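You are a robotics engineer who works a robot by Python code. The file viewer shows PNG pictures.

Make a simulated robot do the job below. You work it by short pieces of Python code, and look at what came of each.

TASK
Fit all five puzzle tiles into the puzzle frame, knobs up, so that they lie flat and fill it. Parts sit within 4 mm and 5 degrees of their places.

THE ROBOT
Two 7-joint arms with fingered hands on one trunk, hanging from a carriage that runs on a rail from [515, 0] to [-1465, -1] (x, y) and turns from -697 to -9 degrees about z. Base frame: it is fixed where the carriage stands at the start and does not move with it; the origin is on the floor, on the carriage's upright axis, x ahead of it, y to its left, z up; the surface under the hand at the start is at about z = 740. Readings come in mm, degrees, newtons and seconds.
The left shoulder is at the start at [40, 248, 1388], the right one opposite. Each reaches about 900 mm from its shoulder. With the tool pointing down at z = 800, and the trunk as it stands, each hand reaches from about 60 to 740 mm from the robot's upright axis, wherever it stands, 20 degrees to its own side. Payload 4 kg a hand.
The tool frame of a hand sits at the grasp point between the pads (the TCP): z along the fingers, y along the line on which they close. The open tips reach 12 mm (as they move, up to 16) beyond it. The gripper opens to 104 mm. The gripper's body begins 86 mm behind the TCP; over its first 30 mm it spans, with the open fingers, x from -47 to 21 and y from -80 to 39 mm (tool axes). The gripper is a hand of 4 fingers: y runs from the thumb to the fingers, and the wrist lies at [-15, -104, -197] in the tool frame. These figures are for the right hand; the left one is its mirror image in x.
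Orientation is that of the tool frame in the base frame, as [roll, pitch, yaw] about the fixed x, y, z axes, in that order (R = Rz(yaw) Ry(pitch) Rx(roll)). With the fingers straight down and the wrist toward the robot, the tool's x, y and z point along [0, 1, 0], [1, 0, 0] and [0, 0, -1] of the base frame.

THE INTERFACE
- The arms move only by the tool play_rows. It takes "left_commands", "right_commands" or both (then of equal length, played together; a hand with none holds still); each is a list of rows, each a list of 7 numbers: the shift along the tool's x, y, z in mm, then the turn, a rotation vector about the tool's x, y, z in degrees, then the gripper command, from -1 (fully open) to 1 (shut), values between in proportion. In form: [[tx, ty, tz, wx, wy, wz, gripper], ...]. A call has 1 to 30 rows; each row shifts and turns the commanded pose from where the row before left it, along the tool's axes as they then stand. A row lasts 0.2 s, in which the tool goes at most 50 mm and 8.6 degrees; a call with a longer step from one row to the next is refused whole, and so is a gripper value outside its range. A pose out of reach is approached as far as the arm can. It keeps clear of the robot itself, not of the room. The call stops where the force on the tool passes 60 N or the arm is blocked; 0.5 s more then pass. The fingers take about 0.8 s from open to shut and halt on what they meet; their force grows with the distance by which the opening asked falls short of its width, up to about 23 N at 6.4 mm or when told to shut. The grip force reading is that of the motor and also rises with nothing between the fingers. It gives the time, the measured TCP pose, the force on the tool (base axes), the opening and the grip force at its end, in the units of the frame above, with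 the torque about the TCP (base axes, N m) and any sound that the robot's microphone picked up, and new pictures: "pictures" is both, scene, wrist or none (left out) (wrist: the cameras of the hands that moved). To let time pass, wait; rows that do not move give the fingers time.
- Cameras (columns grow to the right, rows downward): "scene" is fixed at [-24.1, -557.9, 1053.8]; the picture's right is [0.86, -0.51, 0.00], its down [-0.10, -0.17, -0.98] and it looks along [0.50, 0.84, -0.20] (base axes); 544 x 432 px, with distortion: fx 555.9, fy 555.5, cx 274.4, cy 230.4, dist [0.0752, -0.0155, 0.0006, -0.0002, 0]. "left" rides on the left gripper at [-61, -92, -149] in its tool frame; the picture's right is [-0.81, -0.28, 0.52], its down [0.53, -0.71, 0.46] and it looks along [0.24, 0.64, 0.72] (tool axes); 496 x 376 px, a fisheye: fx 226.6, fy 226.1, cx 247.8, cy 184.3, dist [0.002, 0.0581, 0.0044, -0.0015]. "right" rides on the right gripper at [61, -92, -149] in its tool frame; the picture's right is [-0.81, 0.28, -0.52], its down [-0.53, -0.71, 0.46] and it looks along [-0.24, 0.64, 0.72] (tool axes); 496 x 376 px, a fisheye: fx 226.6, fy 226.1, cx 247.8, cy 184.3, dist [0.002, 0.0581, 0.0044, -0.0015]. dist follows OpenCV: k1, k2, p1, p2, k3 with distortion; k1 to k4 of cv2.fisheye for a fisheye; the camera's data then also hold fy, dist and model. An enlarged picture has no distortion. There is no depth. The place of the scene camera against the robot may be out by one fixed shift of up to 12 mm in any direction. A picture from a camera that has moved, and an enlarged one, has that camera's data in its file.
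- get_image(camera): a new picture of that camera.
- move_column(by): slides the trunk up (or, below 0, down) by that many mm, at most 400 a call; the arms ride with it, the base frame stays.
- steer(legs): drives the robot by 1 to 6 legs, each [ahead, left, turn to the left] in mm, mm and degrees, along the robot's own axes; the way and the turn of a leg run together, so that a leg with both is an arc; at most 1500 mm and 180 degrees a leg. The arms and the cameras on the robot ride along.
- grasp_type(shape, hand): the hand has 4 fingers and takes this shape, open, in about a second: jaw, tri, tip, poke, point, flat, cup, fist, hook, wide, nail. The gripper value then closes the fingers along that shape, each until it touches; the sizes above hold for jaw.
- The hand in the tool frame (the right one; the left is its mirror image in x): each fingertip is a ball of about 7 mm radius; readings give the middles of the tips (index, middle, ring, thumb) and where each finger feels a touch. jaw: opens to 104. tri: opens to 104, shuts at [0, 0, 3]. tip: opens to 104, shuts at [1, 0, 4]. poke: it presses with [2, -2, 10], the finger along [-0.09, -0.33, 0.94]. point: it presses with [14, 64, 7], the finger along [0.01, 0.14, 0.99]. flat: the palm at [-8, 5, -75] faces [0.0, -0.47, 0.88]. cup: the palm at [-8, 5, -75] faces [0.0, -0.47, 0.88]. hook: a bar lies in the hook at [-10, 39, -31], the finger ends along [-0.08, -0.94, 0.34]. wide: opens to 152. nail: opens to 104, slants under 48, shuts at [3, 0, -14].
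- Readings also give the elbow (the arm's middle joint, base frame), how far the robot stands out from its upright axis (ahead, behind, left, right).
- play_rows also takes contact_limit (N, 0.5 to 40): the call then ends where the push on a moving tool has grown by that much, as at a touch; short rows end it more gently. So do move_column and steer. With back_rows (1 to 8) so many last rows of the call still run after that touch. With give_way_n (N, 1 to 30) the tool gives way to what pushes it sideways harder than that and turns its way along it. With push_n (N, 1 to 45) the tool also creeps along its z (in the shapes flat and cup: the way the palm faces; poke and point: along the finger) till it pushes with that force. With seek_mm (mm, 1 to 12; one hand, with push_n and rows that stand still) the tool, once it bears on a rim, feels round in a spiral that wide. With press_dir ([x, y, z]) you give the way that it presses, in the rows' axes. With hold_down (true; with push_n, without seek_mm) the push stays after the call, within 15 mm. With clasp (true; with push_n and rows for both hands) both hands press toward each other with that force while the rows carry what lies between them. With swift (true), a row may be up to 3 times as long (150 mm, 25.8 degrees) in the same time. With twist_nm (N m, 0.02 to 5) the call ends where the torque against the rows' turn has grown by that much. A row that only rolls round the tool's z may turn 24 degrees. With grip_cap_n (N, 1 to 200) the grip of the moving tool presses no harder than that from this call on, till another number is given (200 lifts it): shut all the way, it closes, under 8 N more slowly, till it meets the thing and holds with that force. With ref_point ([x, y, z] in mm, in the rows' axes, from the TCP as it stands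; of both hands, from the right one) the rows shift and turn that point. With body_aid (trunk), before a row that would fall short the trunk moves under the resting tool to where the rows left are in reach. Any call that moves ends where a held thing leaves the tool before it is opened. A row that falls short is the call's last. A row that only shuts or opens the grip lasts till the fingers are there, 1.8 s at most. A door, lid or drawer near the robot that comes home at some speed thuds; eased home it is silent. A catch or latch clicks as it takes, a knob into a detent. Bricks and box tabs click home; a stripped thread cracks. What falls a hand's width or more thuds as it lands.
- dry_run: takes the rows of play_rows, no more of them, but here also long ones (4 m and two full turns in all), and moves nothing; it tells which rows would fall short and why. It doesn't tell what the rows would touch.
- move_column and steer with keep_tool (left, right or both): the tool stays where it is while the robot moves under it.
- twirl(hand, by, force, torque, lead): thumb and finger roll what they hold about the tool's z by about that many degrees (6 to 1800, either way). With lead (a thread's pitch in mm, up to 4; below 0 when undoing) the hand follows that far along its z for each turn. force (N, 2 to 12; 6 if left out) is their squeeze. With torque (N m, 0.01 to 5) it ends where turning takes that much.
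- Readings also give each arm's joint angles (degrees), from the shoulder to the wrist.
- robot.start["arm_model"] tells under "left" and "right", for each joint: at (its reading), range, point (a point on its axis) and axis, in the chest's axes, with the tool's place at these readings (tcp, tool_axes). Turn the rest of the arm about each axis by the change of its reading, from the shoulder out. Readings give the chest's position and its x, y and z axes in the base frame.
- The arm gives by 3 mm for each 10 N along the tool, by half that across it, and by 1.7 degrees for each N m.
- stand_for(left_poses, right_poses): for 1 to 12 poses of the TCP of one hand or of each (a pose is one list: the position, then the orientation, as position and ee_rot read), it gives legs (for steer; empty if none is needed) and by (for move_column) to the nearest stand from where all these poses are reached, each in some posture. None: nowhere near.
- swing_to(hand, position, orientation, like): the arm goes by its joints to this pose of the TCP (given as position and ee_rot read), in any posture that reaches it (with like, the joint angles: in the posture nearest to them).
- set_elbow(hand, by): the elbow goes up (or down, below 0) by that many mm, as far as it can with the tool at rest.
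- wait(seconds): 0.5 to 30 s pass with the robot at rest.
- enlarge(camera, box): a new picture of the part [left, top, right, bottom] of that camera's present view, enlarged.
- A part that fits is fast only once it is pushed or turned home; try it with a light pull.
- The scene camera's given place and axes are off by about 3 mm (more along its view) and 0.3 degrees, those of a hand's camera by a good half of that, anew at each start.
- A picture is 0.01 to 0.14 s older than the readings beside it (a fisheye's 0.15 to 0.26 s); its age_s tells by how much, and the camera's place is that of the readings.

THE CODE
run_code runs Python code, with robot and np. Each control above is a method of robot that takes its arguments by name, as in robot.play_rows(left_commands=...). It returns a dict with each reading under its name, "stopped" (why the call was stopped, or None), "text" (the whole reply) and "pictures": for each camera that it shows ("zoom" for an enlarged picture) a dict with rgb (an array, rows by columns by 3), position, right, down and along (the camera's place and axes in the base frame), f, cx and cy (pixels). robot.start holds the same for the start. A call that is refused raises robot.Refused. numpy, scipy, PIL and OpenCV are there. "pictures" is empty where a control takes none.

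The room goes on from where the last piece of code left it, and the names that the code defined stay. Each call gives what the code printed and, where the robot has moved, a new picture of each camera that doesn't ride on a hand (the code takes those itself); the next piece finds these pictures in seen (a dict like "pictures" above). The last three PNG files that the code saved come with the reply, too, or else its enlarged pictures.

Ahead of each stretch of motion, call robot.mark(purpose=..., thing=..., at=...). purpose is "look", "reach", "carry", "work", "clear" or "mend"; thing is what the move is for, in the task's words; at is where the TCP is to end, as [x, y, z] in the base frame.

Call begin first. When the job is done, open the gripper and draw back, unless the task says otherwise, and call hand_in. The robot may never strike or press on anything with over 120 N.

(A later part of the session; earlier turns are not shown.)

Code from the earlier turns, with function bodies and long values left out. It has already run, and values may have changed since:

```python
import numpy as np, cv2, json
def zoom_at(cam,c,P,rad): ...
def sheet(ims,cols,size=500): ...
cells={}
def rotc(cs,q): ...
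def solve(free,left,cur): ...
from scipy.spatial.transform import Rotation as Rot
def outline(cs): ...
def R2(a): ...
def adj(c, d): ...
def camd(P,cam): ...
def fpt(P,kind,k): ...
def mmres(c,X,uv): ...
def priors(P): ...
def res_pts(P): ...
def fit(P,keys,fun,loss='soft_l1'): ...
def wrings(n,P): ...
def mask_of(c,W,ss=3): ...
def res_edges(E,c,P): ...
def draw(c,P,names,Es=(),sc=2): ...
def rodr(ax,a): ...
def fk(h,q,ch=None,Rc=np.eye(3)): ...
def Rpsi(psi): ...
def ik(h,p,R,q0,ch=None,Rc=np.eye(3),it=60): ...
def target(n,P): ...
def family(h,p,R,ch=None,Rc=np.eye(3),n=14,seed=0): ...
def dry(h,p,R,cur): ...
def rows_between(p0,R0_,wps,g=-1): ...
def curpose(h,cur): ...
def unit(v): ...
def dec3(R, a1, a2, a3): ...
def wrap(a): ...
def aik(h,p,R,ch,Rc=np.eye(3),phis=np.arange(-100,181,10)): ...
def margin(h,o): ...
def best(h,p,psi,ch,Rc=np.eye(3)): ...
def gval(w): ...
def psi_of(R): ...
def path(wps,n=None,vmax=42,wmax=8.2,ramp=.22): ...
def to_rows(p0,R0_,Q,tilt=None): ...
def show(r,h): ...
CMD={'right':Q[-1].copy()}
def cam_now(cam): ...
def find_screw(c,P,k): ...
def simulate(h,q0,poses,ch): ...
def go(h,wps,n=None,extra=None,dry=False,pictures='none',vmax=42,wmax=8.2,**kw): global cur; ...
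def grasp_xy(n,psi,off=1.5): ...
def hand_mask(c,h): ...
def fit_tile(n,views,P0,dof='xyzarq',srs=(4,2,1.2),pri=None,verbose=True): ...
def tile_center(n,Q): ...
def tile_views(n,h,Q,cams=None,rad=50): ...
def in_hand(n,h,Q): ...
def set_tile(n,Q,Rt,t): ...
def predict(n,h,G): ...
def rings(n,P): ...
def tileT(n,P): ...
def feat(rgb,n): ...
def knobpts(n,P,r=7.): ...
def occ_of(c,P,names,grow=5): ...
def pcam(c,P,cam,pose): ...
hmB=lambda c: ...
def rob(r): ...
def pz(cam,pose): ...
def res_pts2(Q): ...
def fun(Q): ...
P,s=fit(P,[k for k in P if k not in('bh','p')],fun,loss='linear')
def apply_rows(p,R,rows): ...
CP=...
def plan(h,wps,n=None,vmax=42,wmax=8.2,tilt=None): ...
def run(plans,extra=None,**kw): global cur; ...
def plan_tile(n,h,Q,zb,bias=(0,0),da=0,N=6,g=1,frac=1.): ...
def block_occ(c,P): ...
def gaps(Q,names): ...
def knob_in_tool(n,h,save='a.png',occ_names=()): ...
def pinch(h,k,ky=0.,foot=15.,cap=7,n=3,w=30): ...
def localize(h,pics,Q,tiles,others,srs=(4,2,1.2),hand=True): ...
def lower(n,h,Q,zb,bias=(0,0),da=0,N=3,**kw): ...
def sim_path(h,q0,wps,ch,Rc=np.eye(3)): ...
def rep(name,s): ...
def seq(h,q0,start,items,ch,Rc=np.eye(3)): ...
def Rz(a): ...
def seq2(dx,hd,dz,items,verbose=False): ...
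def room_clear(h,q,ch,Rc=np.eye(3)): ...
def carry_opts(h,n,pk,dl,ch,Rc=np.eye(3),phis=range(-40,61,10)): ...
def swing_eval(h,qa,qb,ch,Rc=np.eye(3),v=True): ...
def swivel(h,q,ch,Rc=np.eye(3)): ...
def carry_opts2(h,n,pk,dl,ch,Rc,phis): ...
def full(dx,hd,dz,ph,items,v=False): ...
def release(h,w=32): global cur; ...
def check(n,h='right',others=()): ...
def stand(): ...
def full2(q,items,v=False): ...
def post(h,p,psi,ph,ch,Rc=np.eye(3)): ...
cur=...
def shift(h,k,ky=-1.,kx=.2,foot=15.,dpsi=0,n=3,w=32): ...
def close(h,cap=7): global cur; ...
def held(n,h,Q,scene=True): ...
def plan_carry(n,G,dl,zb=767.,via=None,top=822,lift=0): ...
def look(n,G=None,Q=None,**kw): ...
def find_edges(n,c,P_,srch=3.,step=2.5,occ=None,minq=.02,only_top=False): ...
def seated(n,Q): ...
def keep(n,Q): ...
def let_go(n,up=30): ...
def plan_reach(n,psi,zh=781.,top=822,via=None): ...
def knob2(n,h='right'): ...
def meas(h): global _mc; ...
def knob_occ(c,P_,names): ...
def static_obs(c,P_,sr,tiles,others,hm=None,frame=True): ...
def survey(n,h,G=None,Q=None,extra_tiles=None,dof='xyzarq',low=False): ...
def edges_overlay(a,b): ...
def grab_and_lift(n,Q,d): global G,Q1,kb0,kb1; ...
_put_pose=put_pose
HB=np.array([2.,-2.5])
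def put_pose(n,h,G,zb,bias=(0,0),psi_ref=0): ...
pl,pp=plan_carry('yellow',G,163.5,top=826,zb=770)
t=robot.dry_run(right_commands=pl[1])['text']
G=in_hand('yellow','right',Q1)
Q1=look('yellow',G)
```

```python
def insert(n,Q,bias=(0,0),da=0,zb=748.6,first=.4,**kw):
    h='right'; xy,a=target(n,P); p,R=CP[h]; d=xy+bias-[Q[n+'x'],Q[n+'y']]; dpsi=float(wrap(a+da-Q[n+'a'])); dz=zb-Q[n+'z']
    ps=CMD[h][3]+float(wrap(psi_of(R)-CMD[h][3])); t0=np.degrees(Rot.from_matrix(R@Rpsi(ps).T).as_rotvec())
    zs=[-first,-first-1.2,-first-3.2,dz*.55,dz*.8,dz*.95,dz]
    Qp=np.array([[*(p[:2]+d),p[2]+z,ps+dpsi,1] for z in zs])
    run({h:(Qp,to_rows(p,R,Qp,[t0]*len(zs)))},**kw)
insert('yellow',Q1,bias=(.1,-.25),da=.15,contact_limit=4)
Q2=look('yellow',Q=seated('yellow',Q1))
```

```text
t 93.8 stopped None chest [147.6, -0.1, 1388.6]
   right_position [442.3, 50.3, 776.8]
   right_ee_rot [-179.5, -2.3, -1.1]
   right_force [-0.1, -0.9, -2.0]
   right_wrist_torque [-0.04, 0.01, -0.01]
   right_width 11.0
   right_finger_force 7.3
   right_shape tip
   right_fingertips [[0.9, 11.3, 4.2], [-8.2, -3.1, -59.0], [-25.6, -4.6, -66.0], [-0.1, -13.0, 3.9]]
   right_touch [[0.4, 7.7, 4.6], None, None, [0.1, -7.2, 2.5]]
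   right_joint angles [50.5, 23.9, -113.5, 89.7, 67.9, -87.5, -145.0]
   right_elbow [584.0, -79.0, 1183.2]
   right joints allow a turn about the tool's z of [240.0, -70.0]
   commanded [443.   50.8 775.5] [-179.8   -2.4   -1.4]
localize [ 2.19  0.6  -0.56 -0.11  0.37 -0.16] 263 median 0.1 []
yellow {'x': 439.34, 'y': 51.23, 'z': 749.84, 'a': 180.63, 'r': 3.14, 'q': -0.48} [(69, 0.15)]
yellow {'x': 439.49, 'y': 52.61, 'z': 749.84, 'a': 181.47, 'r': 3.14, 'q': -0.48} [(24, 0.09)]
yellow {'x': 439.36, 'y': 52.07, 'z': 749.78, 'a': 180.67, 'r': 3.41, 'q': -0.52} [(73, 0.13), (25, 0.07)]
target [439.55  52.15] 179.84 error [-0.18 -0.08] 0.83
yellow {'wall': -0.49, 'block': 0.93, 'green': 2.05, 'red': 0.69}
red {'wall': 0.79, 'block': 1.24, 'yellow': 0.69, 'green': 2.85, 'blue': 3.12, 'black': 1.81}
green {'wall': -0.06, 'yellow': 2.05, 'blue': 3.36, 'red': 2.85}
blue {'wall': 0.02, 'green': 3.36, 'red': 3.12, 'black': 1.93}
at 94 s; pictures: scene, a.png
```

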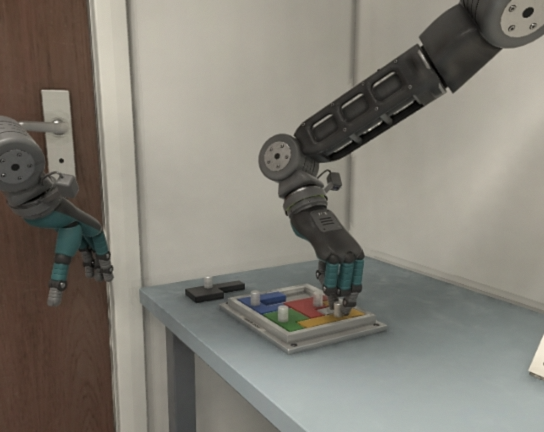

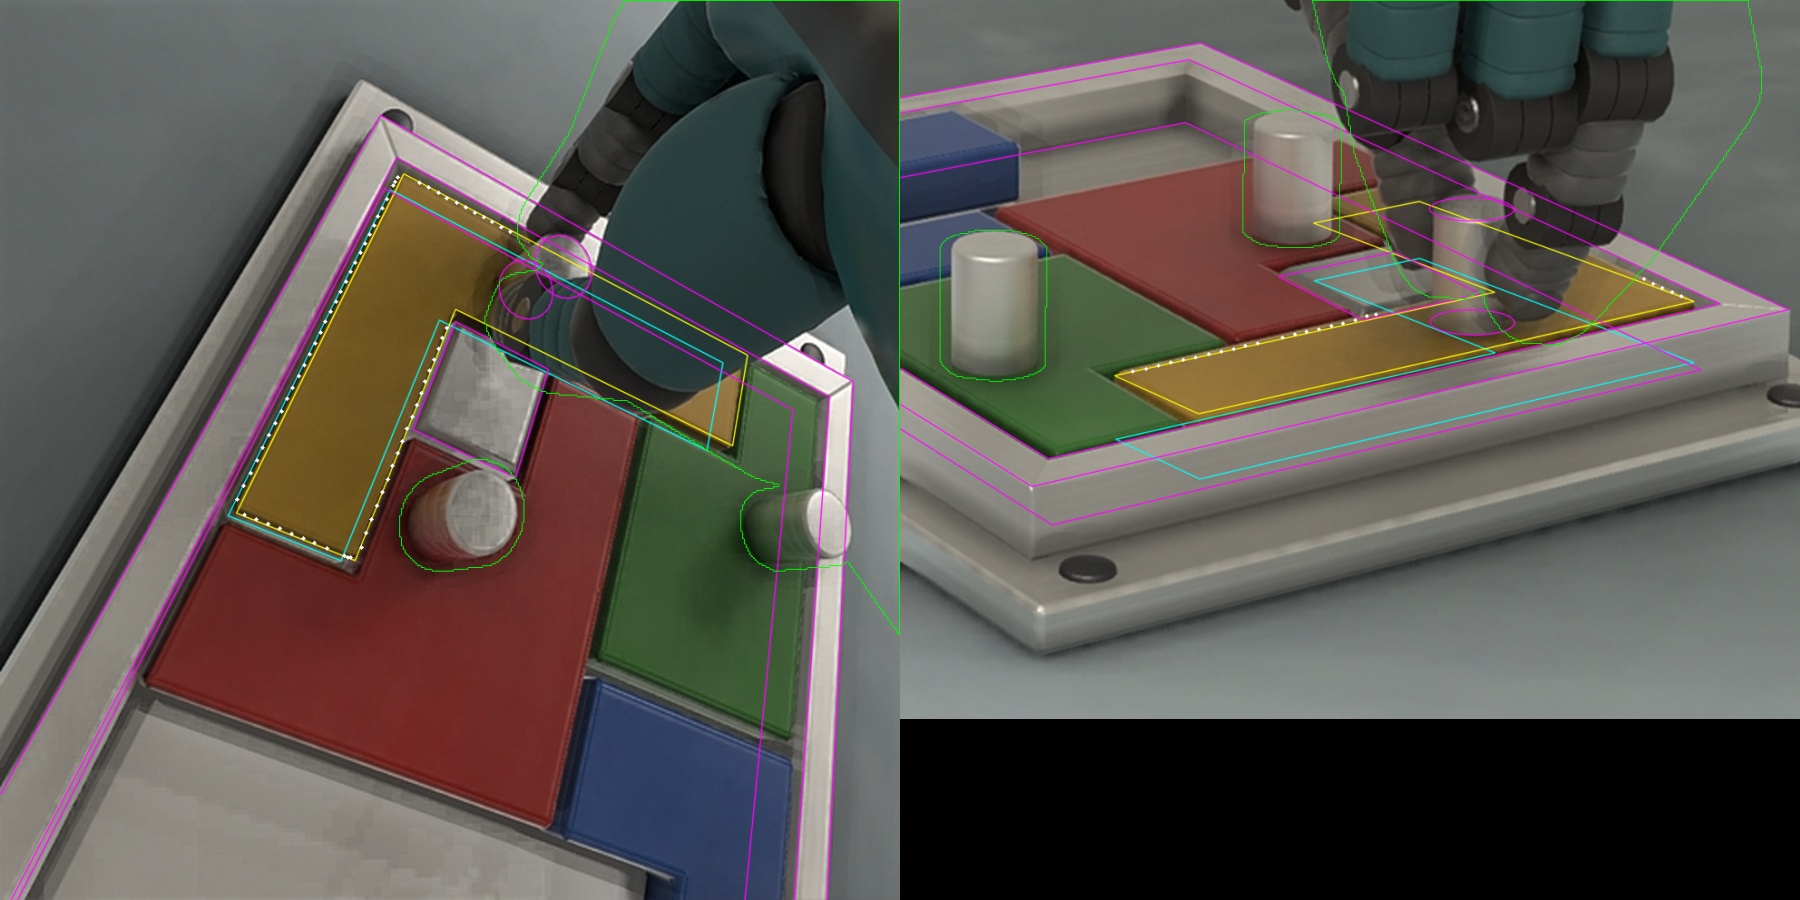

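```python
keep('yellow',Q2)
let_go('yellow')
Q3=look('yellow',Q=dict(P)); 
Q4=look('yellow',Q=dict(P),dof='xyza'); keep('yellow',Q4)
ch,Rc=stand()
for pk in(98,106):
    pl,pp,s=plan_reach('black',pk,top=826)
    s2=sim_path('right',s['q'][-1],[[*pp,pk,0],[393,226,824,pk+91,0],[*target('black',P)[0],777,pk+182,0]],ch,Rc); rep('black put',s2)
    print(robot.dry_run(right_commands=pl[1][:30])['text'])
print(cur['left_position'],cur['left_ee_rot'])
```

```text
None 33.4 [[-0.8, 22.4, 4.6], [-8.3, -3.5, -48.3], [-25.4, -7.1, -56.3], [0.3, -23.6, 3.1]] None
t 96.5 stopped None chest [147.6, -0.2, 1388.6]
   right_position [441.9, 49.3, 804.9]
   right_ee_rot [180.0, -0.1, -1.0]
   right_force [0.2, -0.3, -0.8]
   right_wrist_torque [0.01, 0.02, 0.0]
   right_width 33.4
   right_finger_force 0.1
   right_shape tip
   right_fingertips [[-0.8, 22.4, 4.6], [-8.9, -3.2, -46.9], [-25.4, -7.1, -56.3], [0.3, -23.6, 3.1]]
   right_joint angles [52.8, 26.9, -111.9, 95.1, 70.4, -89.7, -145.6]
   right_elbow [596.9, -87.2, 1194.4]
   right joints allow a turn about the tool's z of [280.0, -70.0]
   commanded [443.   50.8 805.5] [180.    0.   -1.4]
localize [ 1.08  2.14  0.29 -0.27  0.05 -0.19] 333 median 0.14 []
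yellow {'x': 438.97, 'y': 51.45, 'z': 749.49, 'a': 180.18, 'r': -0.16, 'q': 0.19} [(76, 0.3)]
yellow {'x': 439.21, 'y': 51.54, 'z': 749.49, 'a': 180.58, 'r': -0.16, 'q': 0.19} [(40, 0.04)]
yellow {'x': 439.06, 'y': 51.42, 'z': 749.46, 'a': 180.32, 'r': -0.23, 'q': 0.21} [(76, 0.3), (40, 0.07)]
target [439.55  52.15] 179.84 error [-0.49 -0.73] 0.48
yellow {'wall': -0.14, 'block': 1.0, 'green': 1.94, 'red': 0.93}
red {'wall': 0.79, 'block': 1.24, 'yellow': 0.93, 'green': 2.85, 'blue': 3.12, 'black': 1.81}
green {'wall': -0.06, 'yellow': 1.94, 'blue': 3.36, 'red': 2.85}
blue {'wall': 0.02, 'green': 3.36, 'red': 3.12, 'black': 1.93}
yellow {'wall': -0.14, 'block': 1.0, 'green': 1.94, 'red': 0.93}
localize [ 1.07  2.11  0.33 -0.28  0.05 -0.19] 335 median 0.14 []
yellow {'x': 439.05, 'y': 51.39, 'z': 749.54, 'a': 180.25, 'r': 0.0, 'q': 0.0} [(76, 0.31)]
yellow {'x': 439.57, 'y': 51.29, 'z': 749.54, 'a': 180.66, 'r': 0.0, 'q': 0.0} [(41, 0.04)]
yellow {'x': 439.17, 'y': 51.25, 'z': 749.59, 'a': 180.44, 'r': 0.0, 'q': 0.0} [(75, 0.35), (40, 0.15)]
target [439.55  52.15] 179.84 error [-0.37 -0.9 ] 0.6
yellow {'wall': -0.49, 'block': 1.0, 'green': 1.99, 'red': 0.88}
red {'wall': 0.79, 'block': 1.24, 'yellow': 0.88, 'green': 2.85, 'blue': 3.12, 'black': 1.81}
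green {'wall': -0.06, 'yellow': 1.99, 'blue': 3.36, 'red': 2.85}
blue {'wall': 0.02, 'green': 3.36, 'red': 3.12, 'black': 1.93}
yellow {'wall': -0.49, 'block': 1.0, 'green': 1.99, 'red': 0.88}
   black        ok margins [83 38 36 49 76 25 27] q [ 17  15 -70  85  14 -41  13] elbow end [ 461. -129. 1085.] at max y [ 599.  -86. 1196.]
room 112 rows 24 swivel 33
[[442, 53, 806, 267], [440, 59, 808, 263], [436, 69, 811, 256], [431, 81, 814, 247], [426, 93, 816, 239], [422, 105, 819, 230], [417, 118, 821, 222], [412, 130, 823, 213], [407, 142, 824, 205], [402, 155, 825, 197], [397, 167, 826, 188], [393, 180, 826, 180], [387, 193, 826, 171], [382, 207, 826, 163], [377, 221, 825, 154], [371, 234, 825, 146], [366, 248, 824, 137], [361, 260, 823, 129], [356, 272, 822, 120], [352, 283, 820, 112], [348, 293, 812, 103], [346, 298, 796, 98], [346, 298, 785, 98], [346, 298, 781, 98]]
   black put    ok margins [83 29 31 57 71 26 12] q [  55    6 -116   70   75  -89 -160] elbow end [ 542.   13. 1191.] at max y [ 542.   13. 1191.]
every row is in reach
right fingertips at the last pose, as now bent (base frame): [[341.0, 320.0, 777.0], [354.0, 294.0, 828.0], [371.0, 294.0, 837.0], [348.0, 273.0, 778.0]]
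   black        ok margins [87 40 36 49 76 25 27] q [ 21  17 -74  83  24 -38   3] elbow end [ 480. -119. 1094.] at max y [ 598.  -86. 1195.]
room 112 rows 24 swivel 40
[[442, 53, 806, 267], [440, 59, 808, 263], [436, 69, 811, 256], [431, 81, 814, 248], [426, 93, 816, 240], [422, 105, 819, 232], [417, 118, 821, 224], [412, 130, 823, 216], [407, 143, 824, 208], [402, 155, 825, 200], [397, 168, 826, 192], [392, 180, 826, 184], [387, 194, 826, 175], [382, 207, 826, 167], [376, 221, 825, 159], [371, 235, 825, 151], [366, 248, 824, 143], [361, 261, 823, 135], [356, 273, 822, 127], [352, 284, 820, 119], [348, 293, 811, 111], [346, 298, 795, 106], [346, 298, 784, 106], [346, 298, 781, 106]]
   black put    ok margins [88 29 29 59 71 25  8] q [  56    6 -118   72   72  -89 -164] elbow end [ 541.   17. 1194.] at max y [ 541.   17. 1194.]
every row is in reach
right fingertips at the last pose, as now bent (base frame): [[338.0, 319.0, 777.0], [355.0, 296.0, 828.0], [371.0, 297.0, 837.0], [352.0, 274.0, 778.0]]
[133.4, 258.6, 798.5] [-180.0, 0.0, 132.6]
at 97 s; pictures: scene, a.png
```

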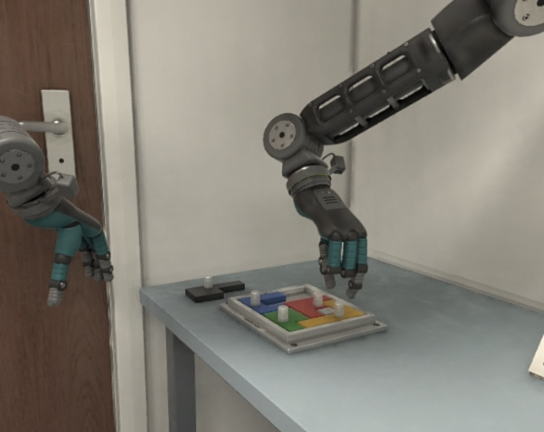

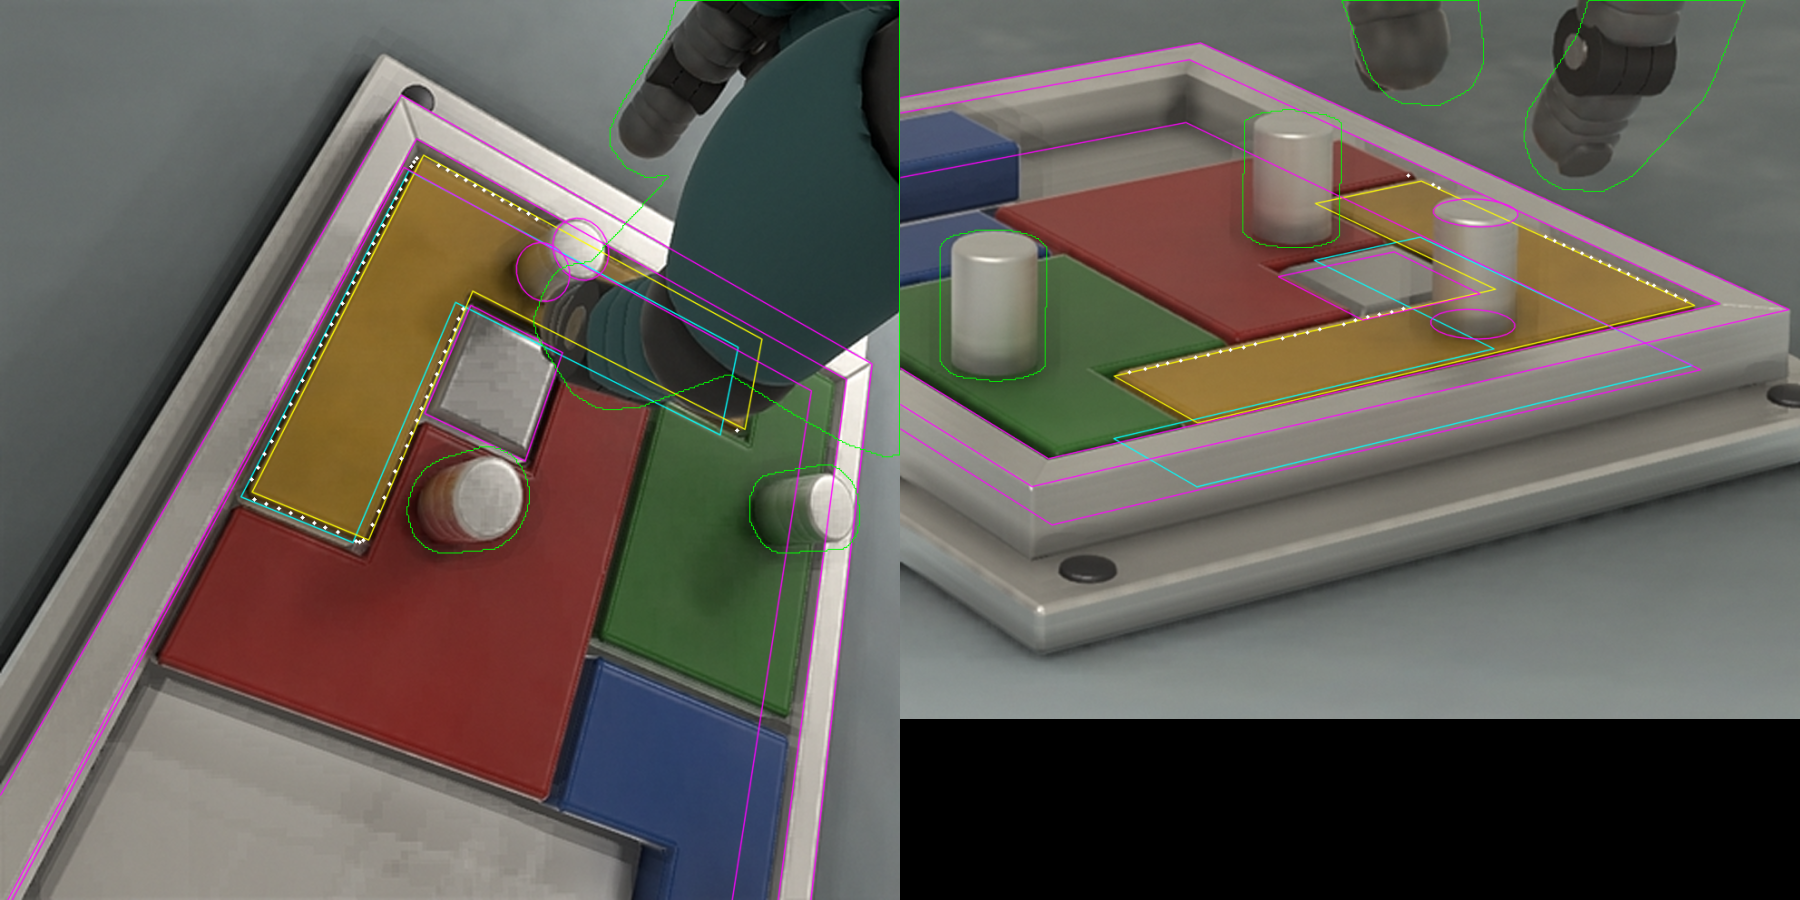

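```python
pl,pp,s=plan_reach('black',102,top=826)
robot.mark(purpose='reach',thing='black puzzle tile',at=[P['blackx'],P['blacky'],768.])
if 'every row is in reach' in robot.dry_run(right_commands=pl[1])['text']:
    run({'right':pl})
    k,Q=knob2('black')
```

```text
black        ok margins [85 39 36 49 76 25 27] q [ 19  16 -72  84  19 -39   8] elbow end [ 471. -124. 1090.] at max y [ 599.  -86. 1196.]
room 112 rows 24 swivel 37
[[442, 53, 806, 267], [440, 59, 808, 263], [436, 69, 811, 256], [431, 81, 814, 248], [426, 93, 816, 240], [422, 105, 819, 231], [417, 118, 821, 223], [412, 130, 823, 215], [407, 142, 824, 206], [402, 155, 825, 198], [397, 167, 826, 190], [392, 180, 826, 182], [387, 193, 826, 173], [382, 207, 826, 165], [377, 221, 825, 157], [371, 234, 825, 148], [366, 248, 824, 140], [361, 261, 823, 132], [356, 273, 822, 124], [352, 284, 820, 115], [348, 293, 812, 107], [346, 298, 795, 102], [346, 298, 785, 102], [346, 298, 781, 102]]
t 101.7 stopped None chest [147.6, -0.1, 1388.5]
   right_position [343.9, 296.0, 781.2]
   right_ee_rot [179.7, -0.1, -167.8]
   right_force [-0.4, 0.0, -0.8]
   right_wrist_torque [0.0, 0.0, 0.04]
   right_width 33.4
   right_finger_force 0.0
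   right_shape tip
   right_fingertips [[-0.8, 22.4, 4.6], [-8.9, -3.2, -46.9], [-25.4, -7.1, -56.3], [0.3, -23.6, 3.1]]
   right_joint angles [18.7, 16.2, -71.4, 84.1, 18.8, -39.0, 7.8]
   right_elbow [468.8, -127.6, 1087.8]
   right joints allow a turn about the tool's z of [70.0, -110.0]
   commanded [346.3 297.8 781. ] [ 180.   -0. -168.]
black {'x': 345.7, 'y': 294.32, 'z': 738.74, 'a': -2.14, 'r': 0.0, 'q': 0.0} [(80, 0.07)]
knob foot in tool [-0.3  -3.66 29.38]
   with height from the readings [ 0.66 -5.06 26.54]
at 102 s; pictures: scene, a.png
```

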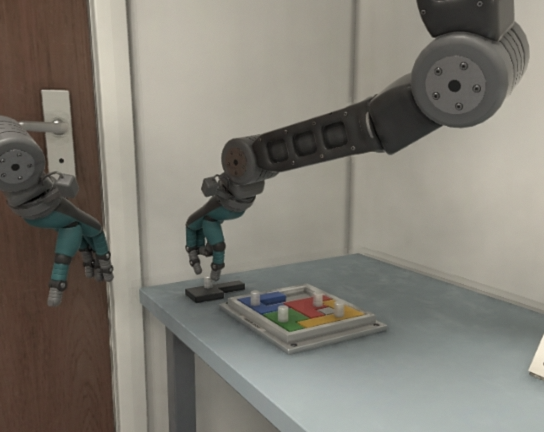

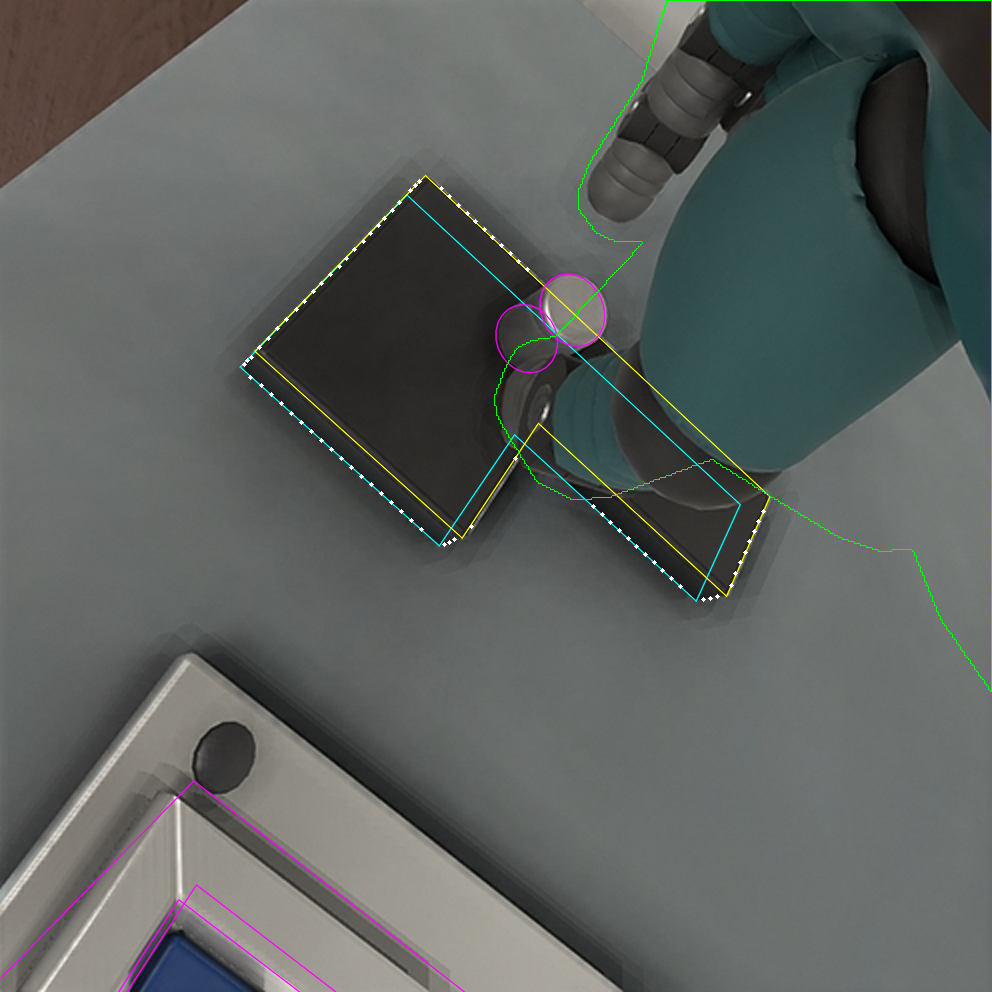

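```python
def knob3(n):
    c0=cam_now('right'); pics=[]
    for kk in 'abcd':
        X=fpt(P,'WO',kk); d=X-c0['position']
        if np.degrees(np.arccos(d@c0['along']/np.linalg.norm(d)))<66:
            try: pics.append(zoom_at('right',c0,X-[0,0,15],40))
            except Exception as e: pass
    ct=zoom_at('right',c0,tile_center(n,P)-[0,0,5],60); pics.append(ct)
    d,Es=localize('right',pics,P,[],list(cells))
    cc=adj(ct,d); cb=adj(ct,camd(P,'right')); p,R=meas('right')
    Q,ims=fit_tile(n,[(cc,hand_mask(cb,'right'))],P,dof='xya')
    A_=lambda c: np.array([c['right'],c['down'],c['along']]).T
    k=R.T@(cb['position']+A_(cb)@A_(cc).T@(np.array([Q[n+'x'],Q[n+'y'],P['zt']+P['th']])-cc['position'])-p); print('knob foot in tool (located)',k.round(2)); return k
k3=knob3('black')
kk=(k3+k)/2
shift('right',kk,kx=.8,ky=-2.,foot=14.8,n=3,w=26)
k,Q=knob2('black'); k3=knob3('black')
```

```text
localize [ 1.88 -1.39  0.45 -0.07  0.42 -0.01] 74 median 0.16 [('a', [-0.07, 0.12]), ('d', [-0.1, 1.07]), ('d', [-0.06, 1.03])]
black {'x': 347.4, 'y': 296.43, 'z': 741.57, 'a': -2.27, 'r': 0.0, 'q': 0.0} [(79, 0.1)]
knob foot in tool (located) [-0.15 -4.04 28.43]
t 102.5 stopped None chest [147.6, -0.1, 1388.5]
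   right_position [347.0, 294.6, 768.1]
   right_ee_rot [179.7, -0.1, -167.8]
   right_force [0.1, 0.1, 0.4]
   right_wrist_torque [0.01, 0.01, -0.02]
   right_width 26.0
   right_finger_force 0.2
   right_shape tip
   right_fingertips [[1.2, 19.9, 4.3], [-8.9, -3.2, -46.9], [-25.5, -6.5, -54.6], [-0.3, -19.8, 2.5]]
   right_joint angles [18.5, 15.9, -71.7, 82.1, 19.0, -37.1, 7.3]
   right_elbow [470.0, -124.6, 1086.0]
   right joints allow a turn about the tool's z of [60.0, -110.0]
   commanded [347.4 295.5 768.3] [ 180.    0. -168.]
black {'x': 345.66, 'y': 292.44, 'z': 741.15, 'a': -2.23, 'r': 0.0, 'q': 0.0} [(77, 0.06)]
knob foot in tool [ 0.63 -1.53 17.07]
   with height from the readings [ 0.78 -1.76 16.65]
Traceback (most recent call last):
  File "code72", line 18, in <module>
    k,Q=knob2('black'); k3=knob3('black')
                           ~~~~~^^^^^^^^^
  File "code72", line 10, in knob3
    d,Es=localize('right',pics,P,[],list(cells))
         ~~~~~~~~^^^^^^^^^^^^^^^^^^^^^^^^^^^^^^^
  File "code26", line 25, in localize
    rr=np.concatenate([res_edges(E,adj(c,base+d),Q) for c,E_ in zip(pics,Es) for E in E_])
ValueError: need at least one array to concatenate
at 103 s; pictures: scene, a.png
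```

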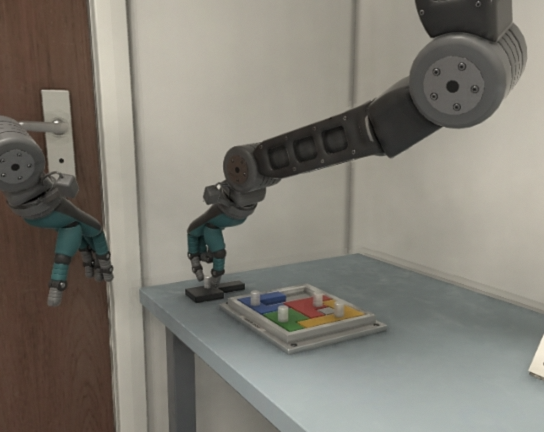

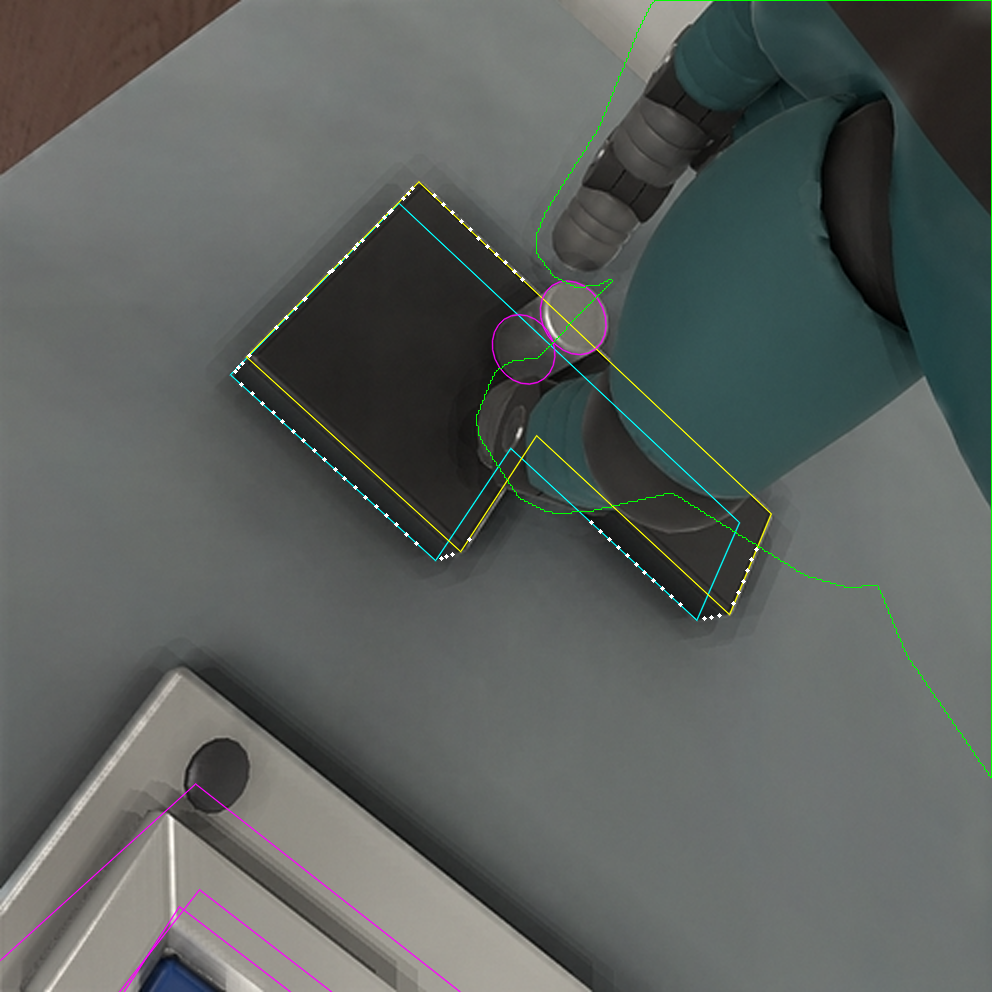

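```python
shift('right',k,kx=k[0],ky=k[1],foot=k[2]-2,n=2,w=22)
k,Q=knob2('black')
if abs(k[0]-.8)<.9 and grab_and_lift('black',Q,(1,-2)):
    HB=np.array([1.,0.]); pl,pp=plan_carry('black',G,182,top=826,zb=770); print(robot.dry_run(right_commands=pl[1][:30])['text'])
```

```text
t 103.4 stopped None chest [147.6, -0.2, 1388.5]
   right_position [346.4, 294.0, 766.6]
   right_ee_rot [179.7, -0.1, -167.8]
   right_force [0.3, -0.7, 0.9]
   right_wrist_torque [0.0, 0.02, 0.0]
   right_width 20.1
   right_finger_force 0.0
   right_shape tip
   right_fingertips [[-0.1, 18.1, 4.2], [-8.7, -4.7, -47.7], [-24.9, -6.4, -55.7], [0.5, -19.1, 2.8]]
   right_joint angles [18.4, 15.7, -71.7, 81.6, 19.0, -36.8, 7.2]
   right_elbow [467.3, -127.8, 1087.7]
   right joints allow a turn about the tool's z of [60.0, -110.0]
   commanded [347.4 295.5 766.3] [ 180.   -0. -168.]
black {'x': 345.62, 'y': 293.77, 'z': 740.8, 'a': -2.18, 'r': 0.0, 'q': 0.0} [(77, 0.06)]
knob foot in tool [ 0.59 -1.43 14.37]
   with height from the readings [ 0.87 -1.85 13.59]
t 104.8 stopped None chest [147.6, -0.2, 1388.5]
   right_position [346.5, 294.0, 766.5]
   right_ee_rot [179.7, -0.1, -167.8]
   right_force [0.4, -0.6, 0.9]
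   right_mean force [-0.15, 0.14, 0.0]
   right_wrist_torque [0.03, 0.02, -0.02]
   right_width 7.6
   right_finger_force 7.1
   right_shape tip
   right_fingertips [[1.0, 9.7, 5.0], [-9.5, -4.0, -52.4], [-25.1, -7.4, -59.6], [-0.1, -13.8, 3.3]]
   right_touch [[-0.2, 6.0, 5.0], None, None, [-0.3, -8.3, 3.8]]
   right_joint angles [18.4, 15.8, -71.7, 81.6, 18.9, -36.8, 7.2]
   right_elbow [467.3, -127.8, 1087.7]
   right joints allow a turn about the tool's z of [60.0, -110.0]
black {'x': 346.44, 'y': 292.52, 'z': 741.15, 'a': -2.45, 'r': 0.37, 'q': 0.34} [(79, 0.03)]
knob at pinch [ 0.22 -2.77  4.15] tilt about tool x,y [-0.04  0.17] bottom 25.1
t 105.9 stopped None chest [147.6, -0.2, 1388.5]
   right_position [346.8, 292.1, 793.9]
   right_ee_rot [179.6, -0.1, -167.8]
   right_force [0.0, -0.7, -0.8]
   right_wrist_torque [0.02, -0.01, -0.02]
   right_width 7.5
   right_finger_force 7.0
   right_shape tip
   right_fingertips [[1.0, 9.7, 5.0], [-9.5, -2.3, -57.9], [-26.4, -5.6, -66.2], [-0.1, -13.8, 3.3]]
   right_touch [[0.5, 6.0, 3.9], None, None, [0.1, -7.7, 2.7]]
   right_joint angles [18.4, 17.8, -70.9, 87.8, 18.8, -41.0, 8.0]
   right_elbow [472.6, -134.1, 1091.0]
   right joints allow a turn about the tool's z of [70.0, -130.0]
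   commanded [348.4 293.5 792.3] [ 180.   -0. -168.]
black {'x': 346.7, 'y': 290.09, 'z': 769.12, 'a': -1.69, 'r': -0.74, 'q': -1.52} [(84, 0.04)]
knob at pinch [ 0.07 -2.78  4.15] tilt about tool x,y [ 1.48 -1.39] bottom 25.38
   black        ok margins [85 32 32 56 72 22 11] q [  57    9 -115   76   73  -91 -161] elbow end [ 554.    8. 1199.] at max y [ 554.    8. 1199.]
room 112 rows 25
[[349, 292, 793, 103], [351, 289, 796, 108], [355, 284, 800, 115], [359, 277, 804, 123], [363, 271, 809, 132], [368, 264, 813, 140], [372, 258, 816, 149], [377, 251, 819, 157], [381, 245, 822, 166], [385, 238, 824, 174], [390, 231, 825, 183], [394, 225, 826, 191], [399, 218, 826, 200], [404, 211, 826, 208], [408, 204, 826, 216], [413, 196, 826, 225], [418, 189, 826, 233], [423, 182, 826, 242], [427, 175, 826, 250], [432, 168, 825, 259], [436, 162, 825, 267], [439, 157, 822, 276], [442, 153, 809, 283], [442, 153, 799, 284], [442, 153, 795, 284]]
least room to a knob [(9.0, 'blue', 808), (9.1, 'blue', 795), (9.2, 'blue', 798), (14.6, 'blue', 821)]
every row is in reach
right fingertips at the last pose, as now bent (base frame): [[445.0, 143.0, 790.0], [433.0, 152.0, 853.0], [415.0, 151.0, 861.0], [439.0, 166.0, 792.0]]
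at 106 s; pictures: scene, a.png
```

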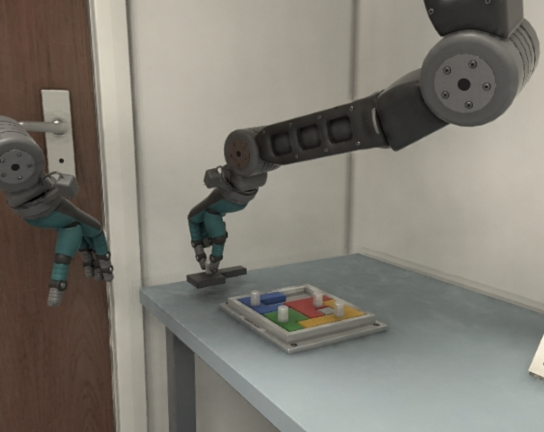

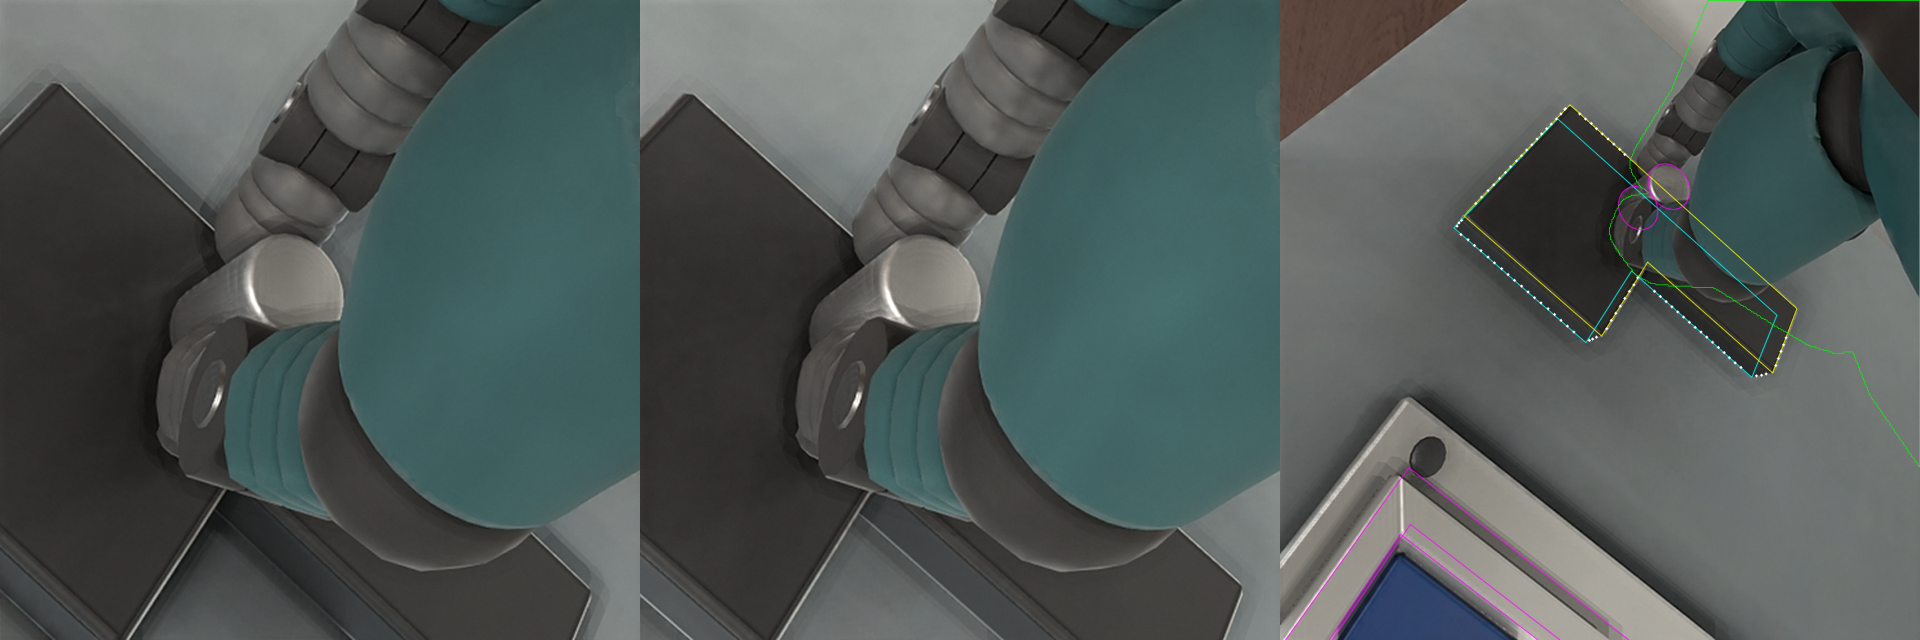

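```python
HB=np.array([3.,1.]); pl,pp=plan_carry('black',G,182,top=826,zb=770)
if 'every row is in reach' in robot.dry_run(right_commands=pl[1])['text']:
    run({'right':pl})
    Q1=look('black',G)
```

```text
black        ok margins [85 32 32 56 72 22 11] q [  57    9 -115   76   73  -91 -161] elbow end [ 554.    8. 1199.] at max y [ 554.    8. 1199.]
room 111 rows 25
[[349, 292, 793, 103], [351, 289, 796, 108], [355, 284, 800, 115], [359, 277, 804, 123], [364, 271, 809, 132], [368, 265, 813, 140], [373, 258, 816, 149], [377, 252, 819, 157], [382, 245, 822, 166], [386, 238, 824, 174], [391, 232, 825, 183], [395, 225, 826, 191], [400, 218, 826, 200], [405, 211, 826, 208], [410, 204, 826, 216], [415, 197, 826, 225], [420, 190, 826, 233], [424, 183, 826, 242], [429, 176, 826, 250], [434, 169, 825, 259], [438, 163, 825, 267], [441, 158, 822, 276], [444, 154, 809, 283], [444, 154, 799, 284], [444, 154, 795, 284]]
least room to a knob [(11.0, 'blue', 808), (11.1, 'blue', 795), (11.1, 'blue', 798), (14.6, 'blue', 821)]
t 111.4 stopped None chest [147.8, 1.0, 1387.3]
   right_position [443.0, 155.2, 795.4]
   right_ee_rot [-180.0, 0.1, 13.9]
   right_force [0.1, -0.6, -1.5]
   right_wrist_torque [-0.02, 0.0, -0.01]
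   right_width 8.8
   right_finger_force 7.0
   right_shape tip
   right_fingertips [[1.3, 9.4, 3.4], [-9.5, -2.3, -57.9], [-26.4, -5.6, -66.2], [-0.1, -13.8, 3.3]]
   right_touch [[0.6, 5.0, 4.4], None, None, [-0.6, -7.7, 3.4]]
   right_joint angles [56.7, 8.5, -115.3, 75.9, 73.3, -91.3, -160.9]
   right_elbow [552.7, 5.6, 1199.4]
   right joints allow a turn about the tool's z of [300.0, -40.0]
   commanded [444.1 154.  795.4] [-180.     0.    13.6]
localize [ 0.82  1.55 -1.9  -0.01  0.01  0.16] 301 median 0.15 [('d', [-0.0, 0.4])]
black {'x': 441.26, 'y': 156.68, 'z': 769.67, 'a': 177.55, 'r': 1.37, 'q': -2.43} [(70, 0.07)]
black {'x': 440.69, 'y': 156.91, 'z': 769.67, 'a': 177.72, 'r': 1.37, 'q': -2.43} [(72, 0.05)]
black {'x': 441.12, 'y': 156.73, 'z': 769.68, 'a': 177.52, 'r': 1.41, 'q': -2.42} [(70, 0.09), (74, 0.07)]
target [439.83 156.15] 179.84 error [1.29 0.58] -2.33
black {'wall': -1.2, 'blue': -0.55, 'red': 0.64}
red {'wall': 0.79, 'block': 1.24, 'yellow': 0.88, 'green': 2.85, 'blue': 3.12, 'black': 0.64}
green {'wall': -0.06, 'yellow': 1.99, 'blue': 3.36, 'red': 2.85}
blue {'wall': 0.02, 'green': 3.36, 'red': 3.12, 'black': -0.55}
yellow {'wall': -0.49, 'block': 1.0, 'green': 1.99, 'red': 0.88}
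at 111 s; pictures: scene, a.png
```

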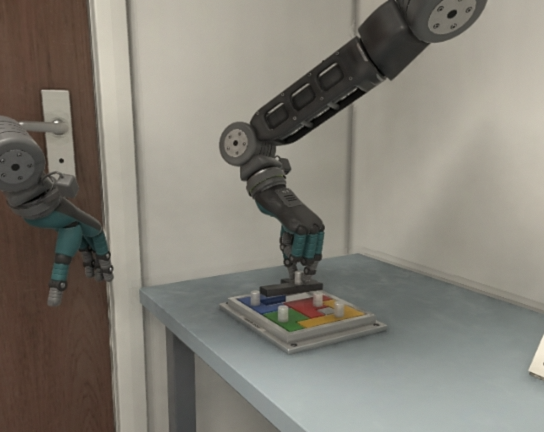

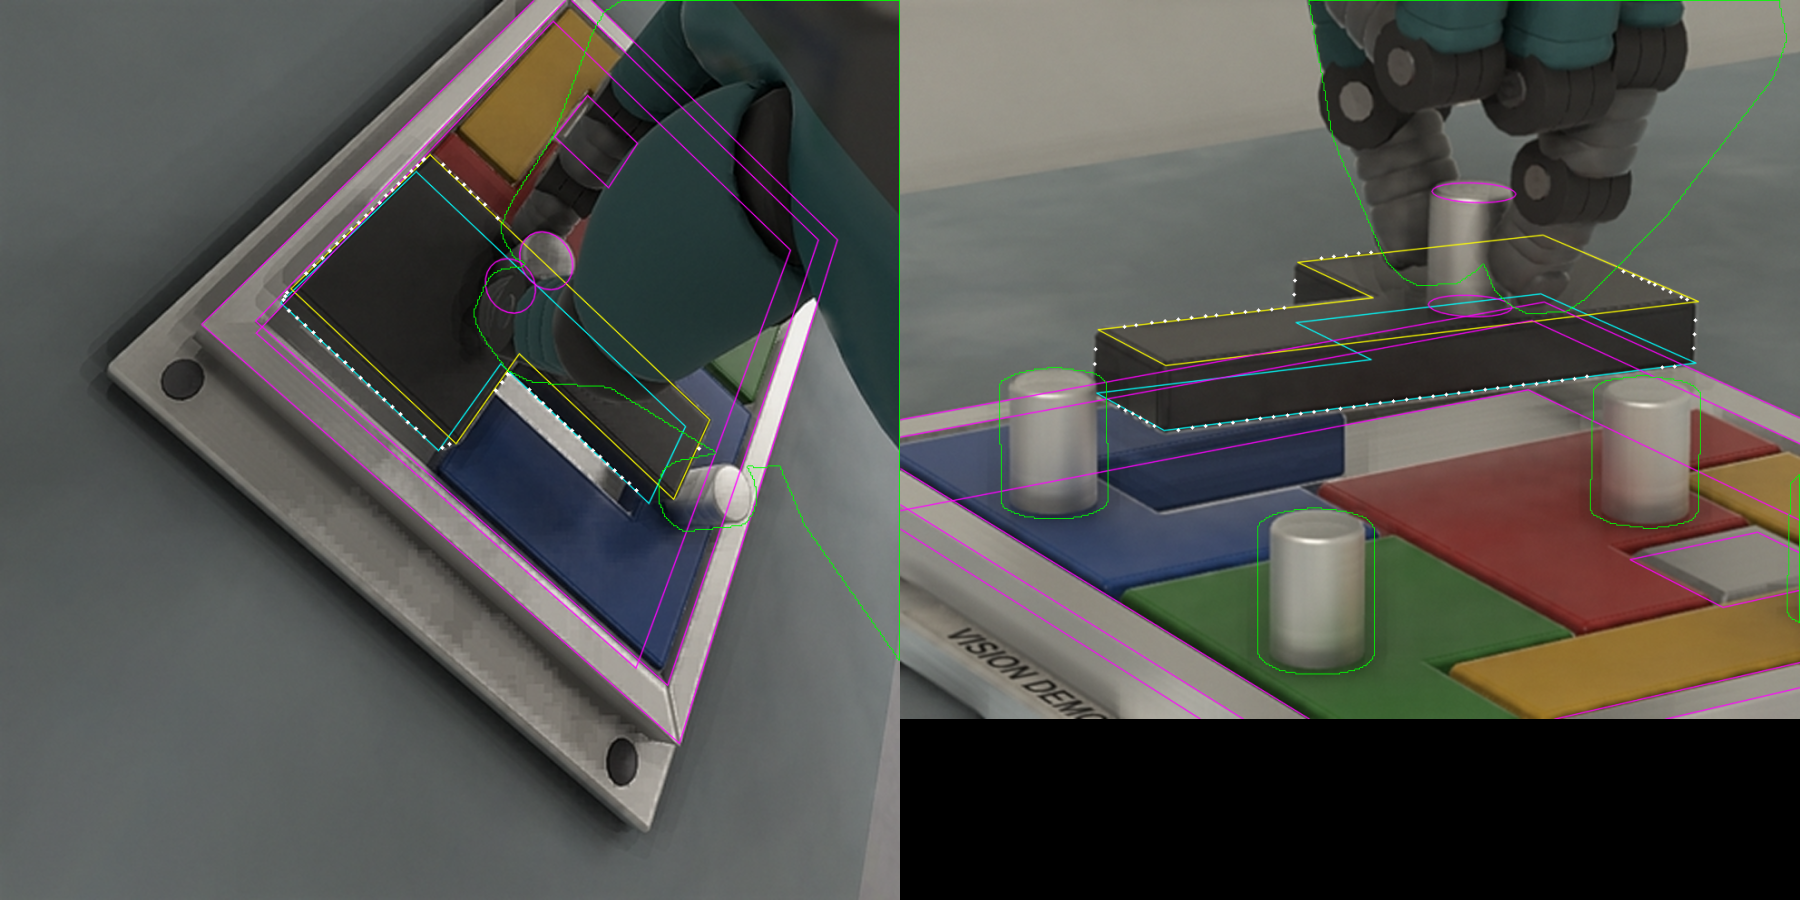

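```python
G=in_hand('black','right',Q1)
pl=plan_tile('black','right',Q1,763.2,bias=(-.3,.1),N=4)
t=robot.dry_run(right_commands=pl[1])['text']; print(t[:200])
if 'every row is in reach' in t:
    run({'right':pl})
    Q1=look('black',G)
```

```text
every row is in reach
right fingertips at the last pose, as now bent (base frame): [[446.0, 144.0, 785.0], [430.0, 151.0, 846.0], [413.0, 149.0, 854.0], [438.0, 167.0, 786.0]]
t 112.7 stopped None chest [147.9, 1.0, 1387.3]
   right_position [441.4, 153.3, 789.2]
   right_ee_rot [-179.3, -2.5, 16.1]
   right_force [-0.1, 0.2, -2.3]
   right_wrist_torque [0.0, 0.04, 0.0]
   right_width 8.8
   right_finger_force 7.1
   right_shape tip
   right_fingertips [[1.3, 9.4, 3.4], [-9.5, -2.3, -57.9], [-26.4, -5.6, -66.2], [-0.1, -13.8, 3.3]]
   right_touch [[-0.2, 6.1, 3.6], None, None, [0.2, -7.8, 3.4]]
   right_joint angles [56.4, 7.9, -117.0, 76.8, 70.4, -90.5, -159.3]
   right_elbow [552.6, 10.0, 1195.3]
   right joints allow a turn about the tool's z of [280.0, -40.0]
   commanded [442.4 153.5 789. ] [-179.3   -2.7   15.9]
localize [ 0.72  0.97 -0.54 -0.14  0.02  0.37] 308 median 0.15 [('d', [-0.14, 0.37])]
black {'x': 439.16, 'y': 156.4, 'z': 763.56, 'a': 179.58, 'r': 0.18, 'q': -0.68} [(68, 0.07)]
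black {'x': 438.97, 'y': 156.4, 'z': 763.56, 'a': 179.49, 'r': 0.18, 'q': -0.68} [(64, 0.03)]
black {'x': 439.13, 'y': 156.4, 'z': 763.55, 'a': 179.56, 'r': 0.23, 'q': -0.69} [(68, 0.02), (64, 0.05)]
target [439.83 156.15] 179.84 error [-0.7   0.25] -0.29
black {'wall': 0.82, 'blue': 1.84, 'red': 1.83}
red {'wall': 0.79, 'block': 1.24, 'yellow': 0.88, 'green': 2.85, 'blue': 3.12, 'black': 1.83}
green {'wall': -0.06, 'yellow': 1.99, 'blue': 3.36, 'red': 2.85}
blue {'wall': 0.02, 'green': 3.36, 'red': 3.12, 'black': 1.84}
yellow {'wall': -0.49, 'block': 1.0, 'green': 1.99, 'red': 0.88}
at 113 s; pictures: scene, a.png
```

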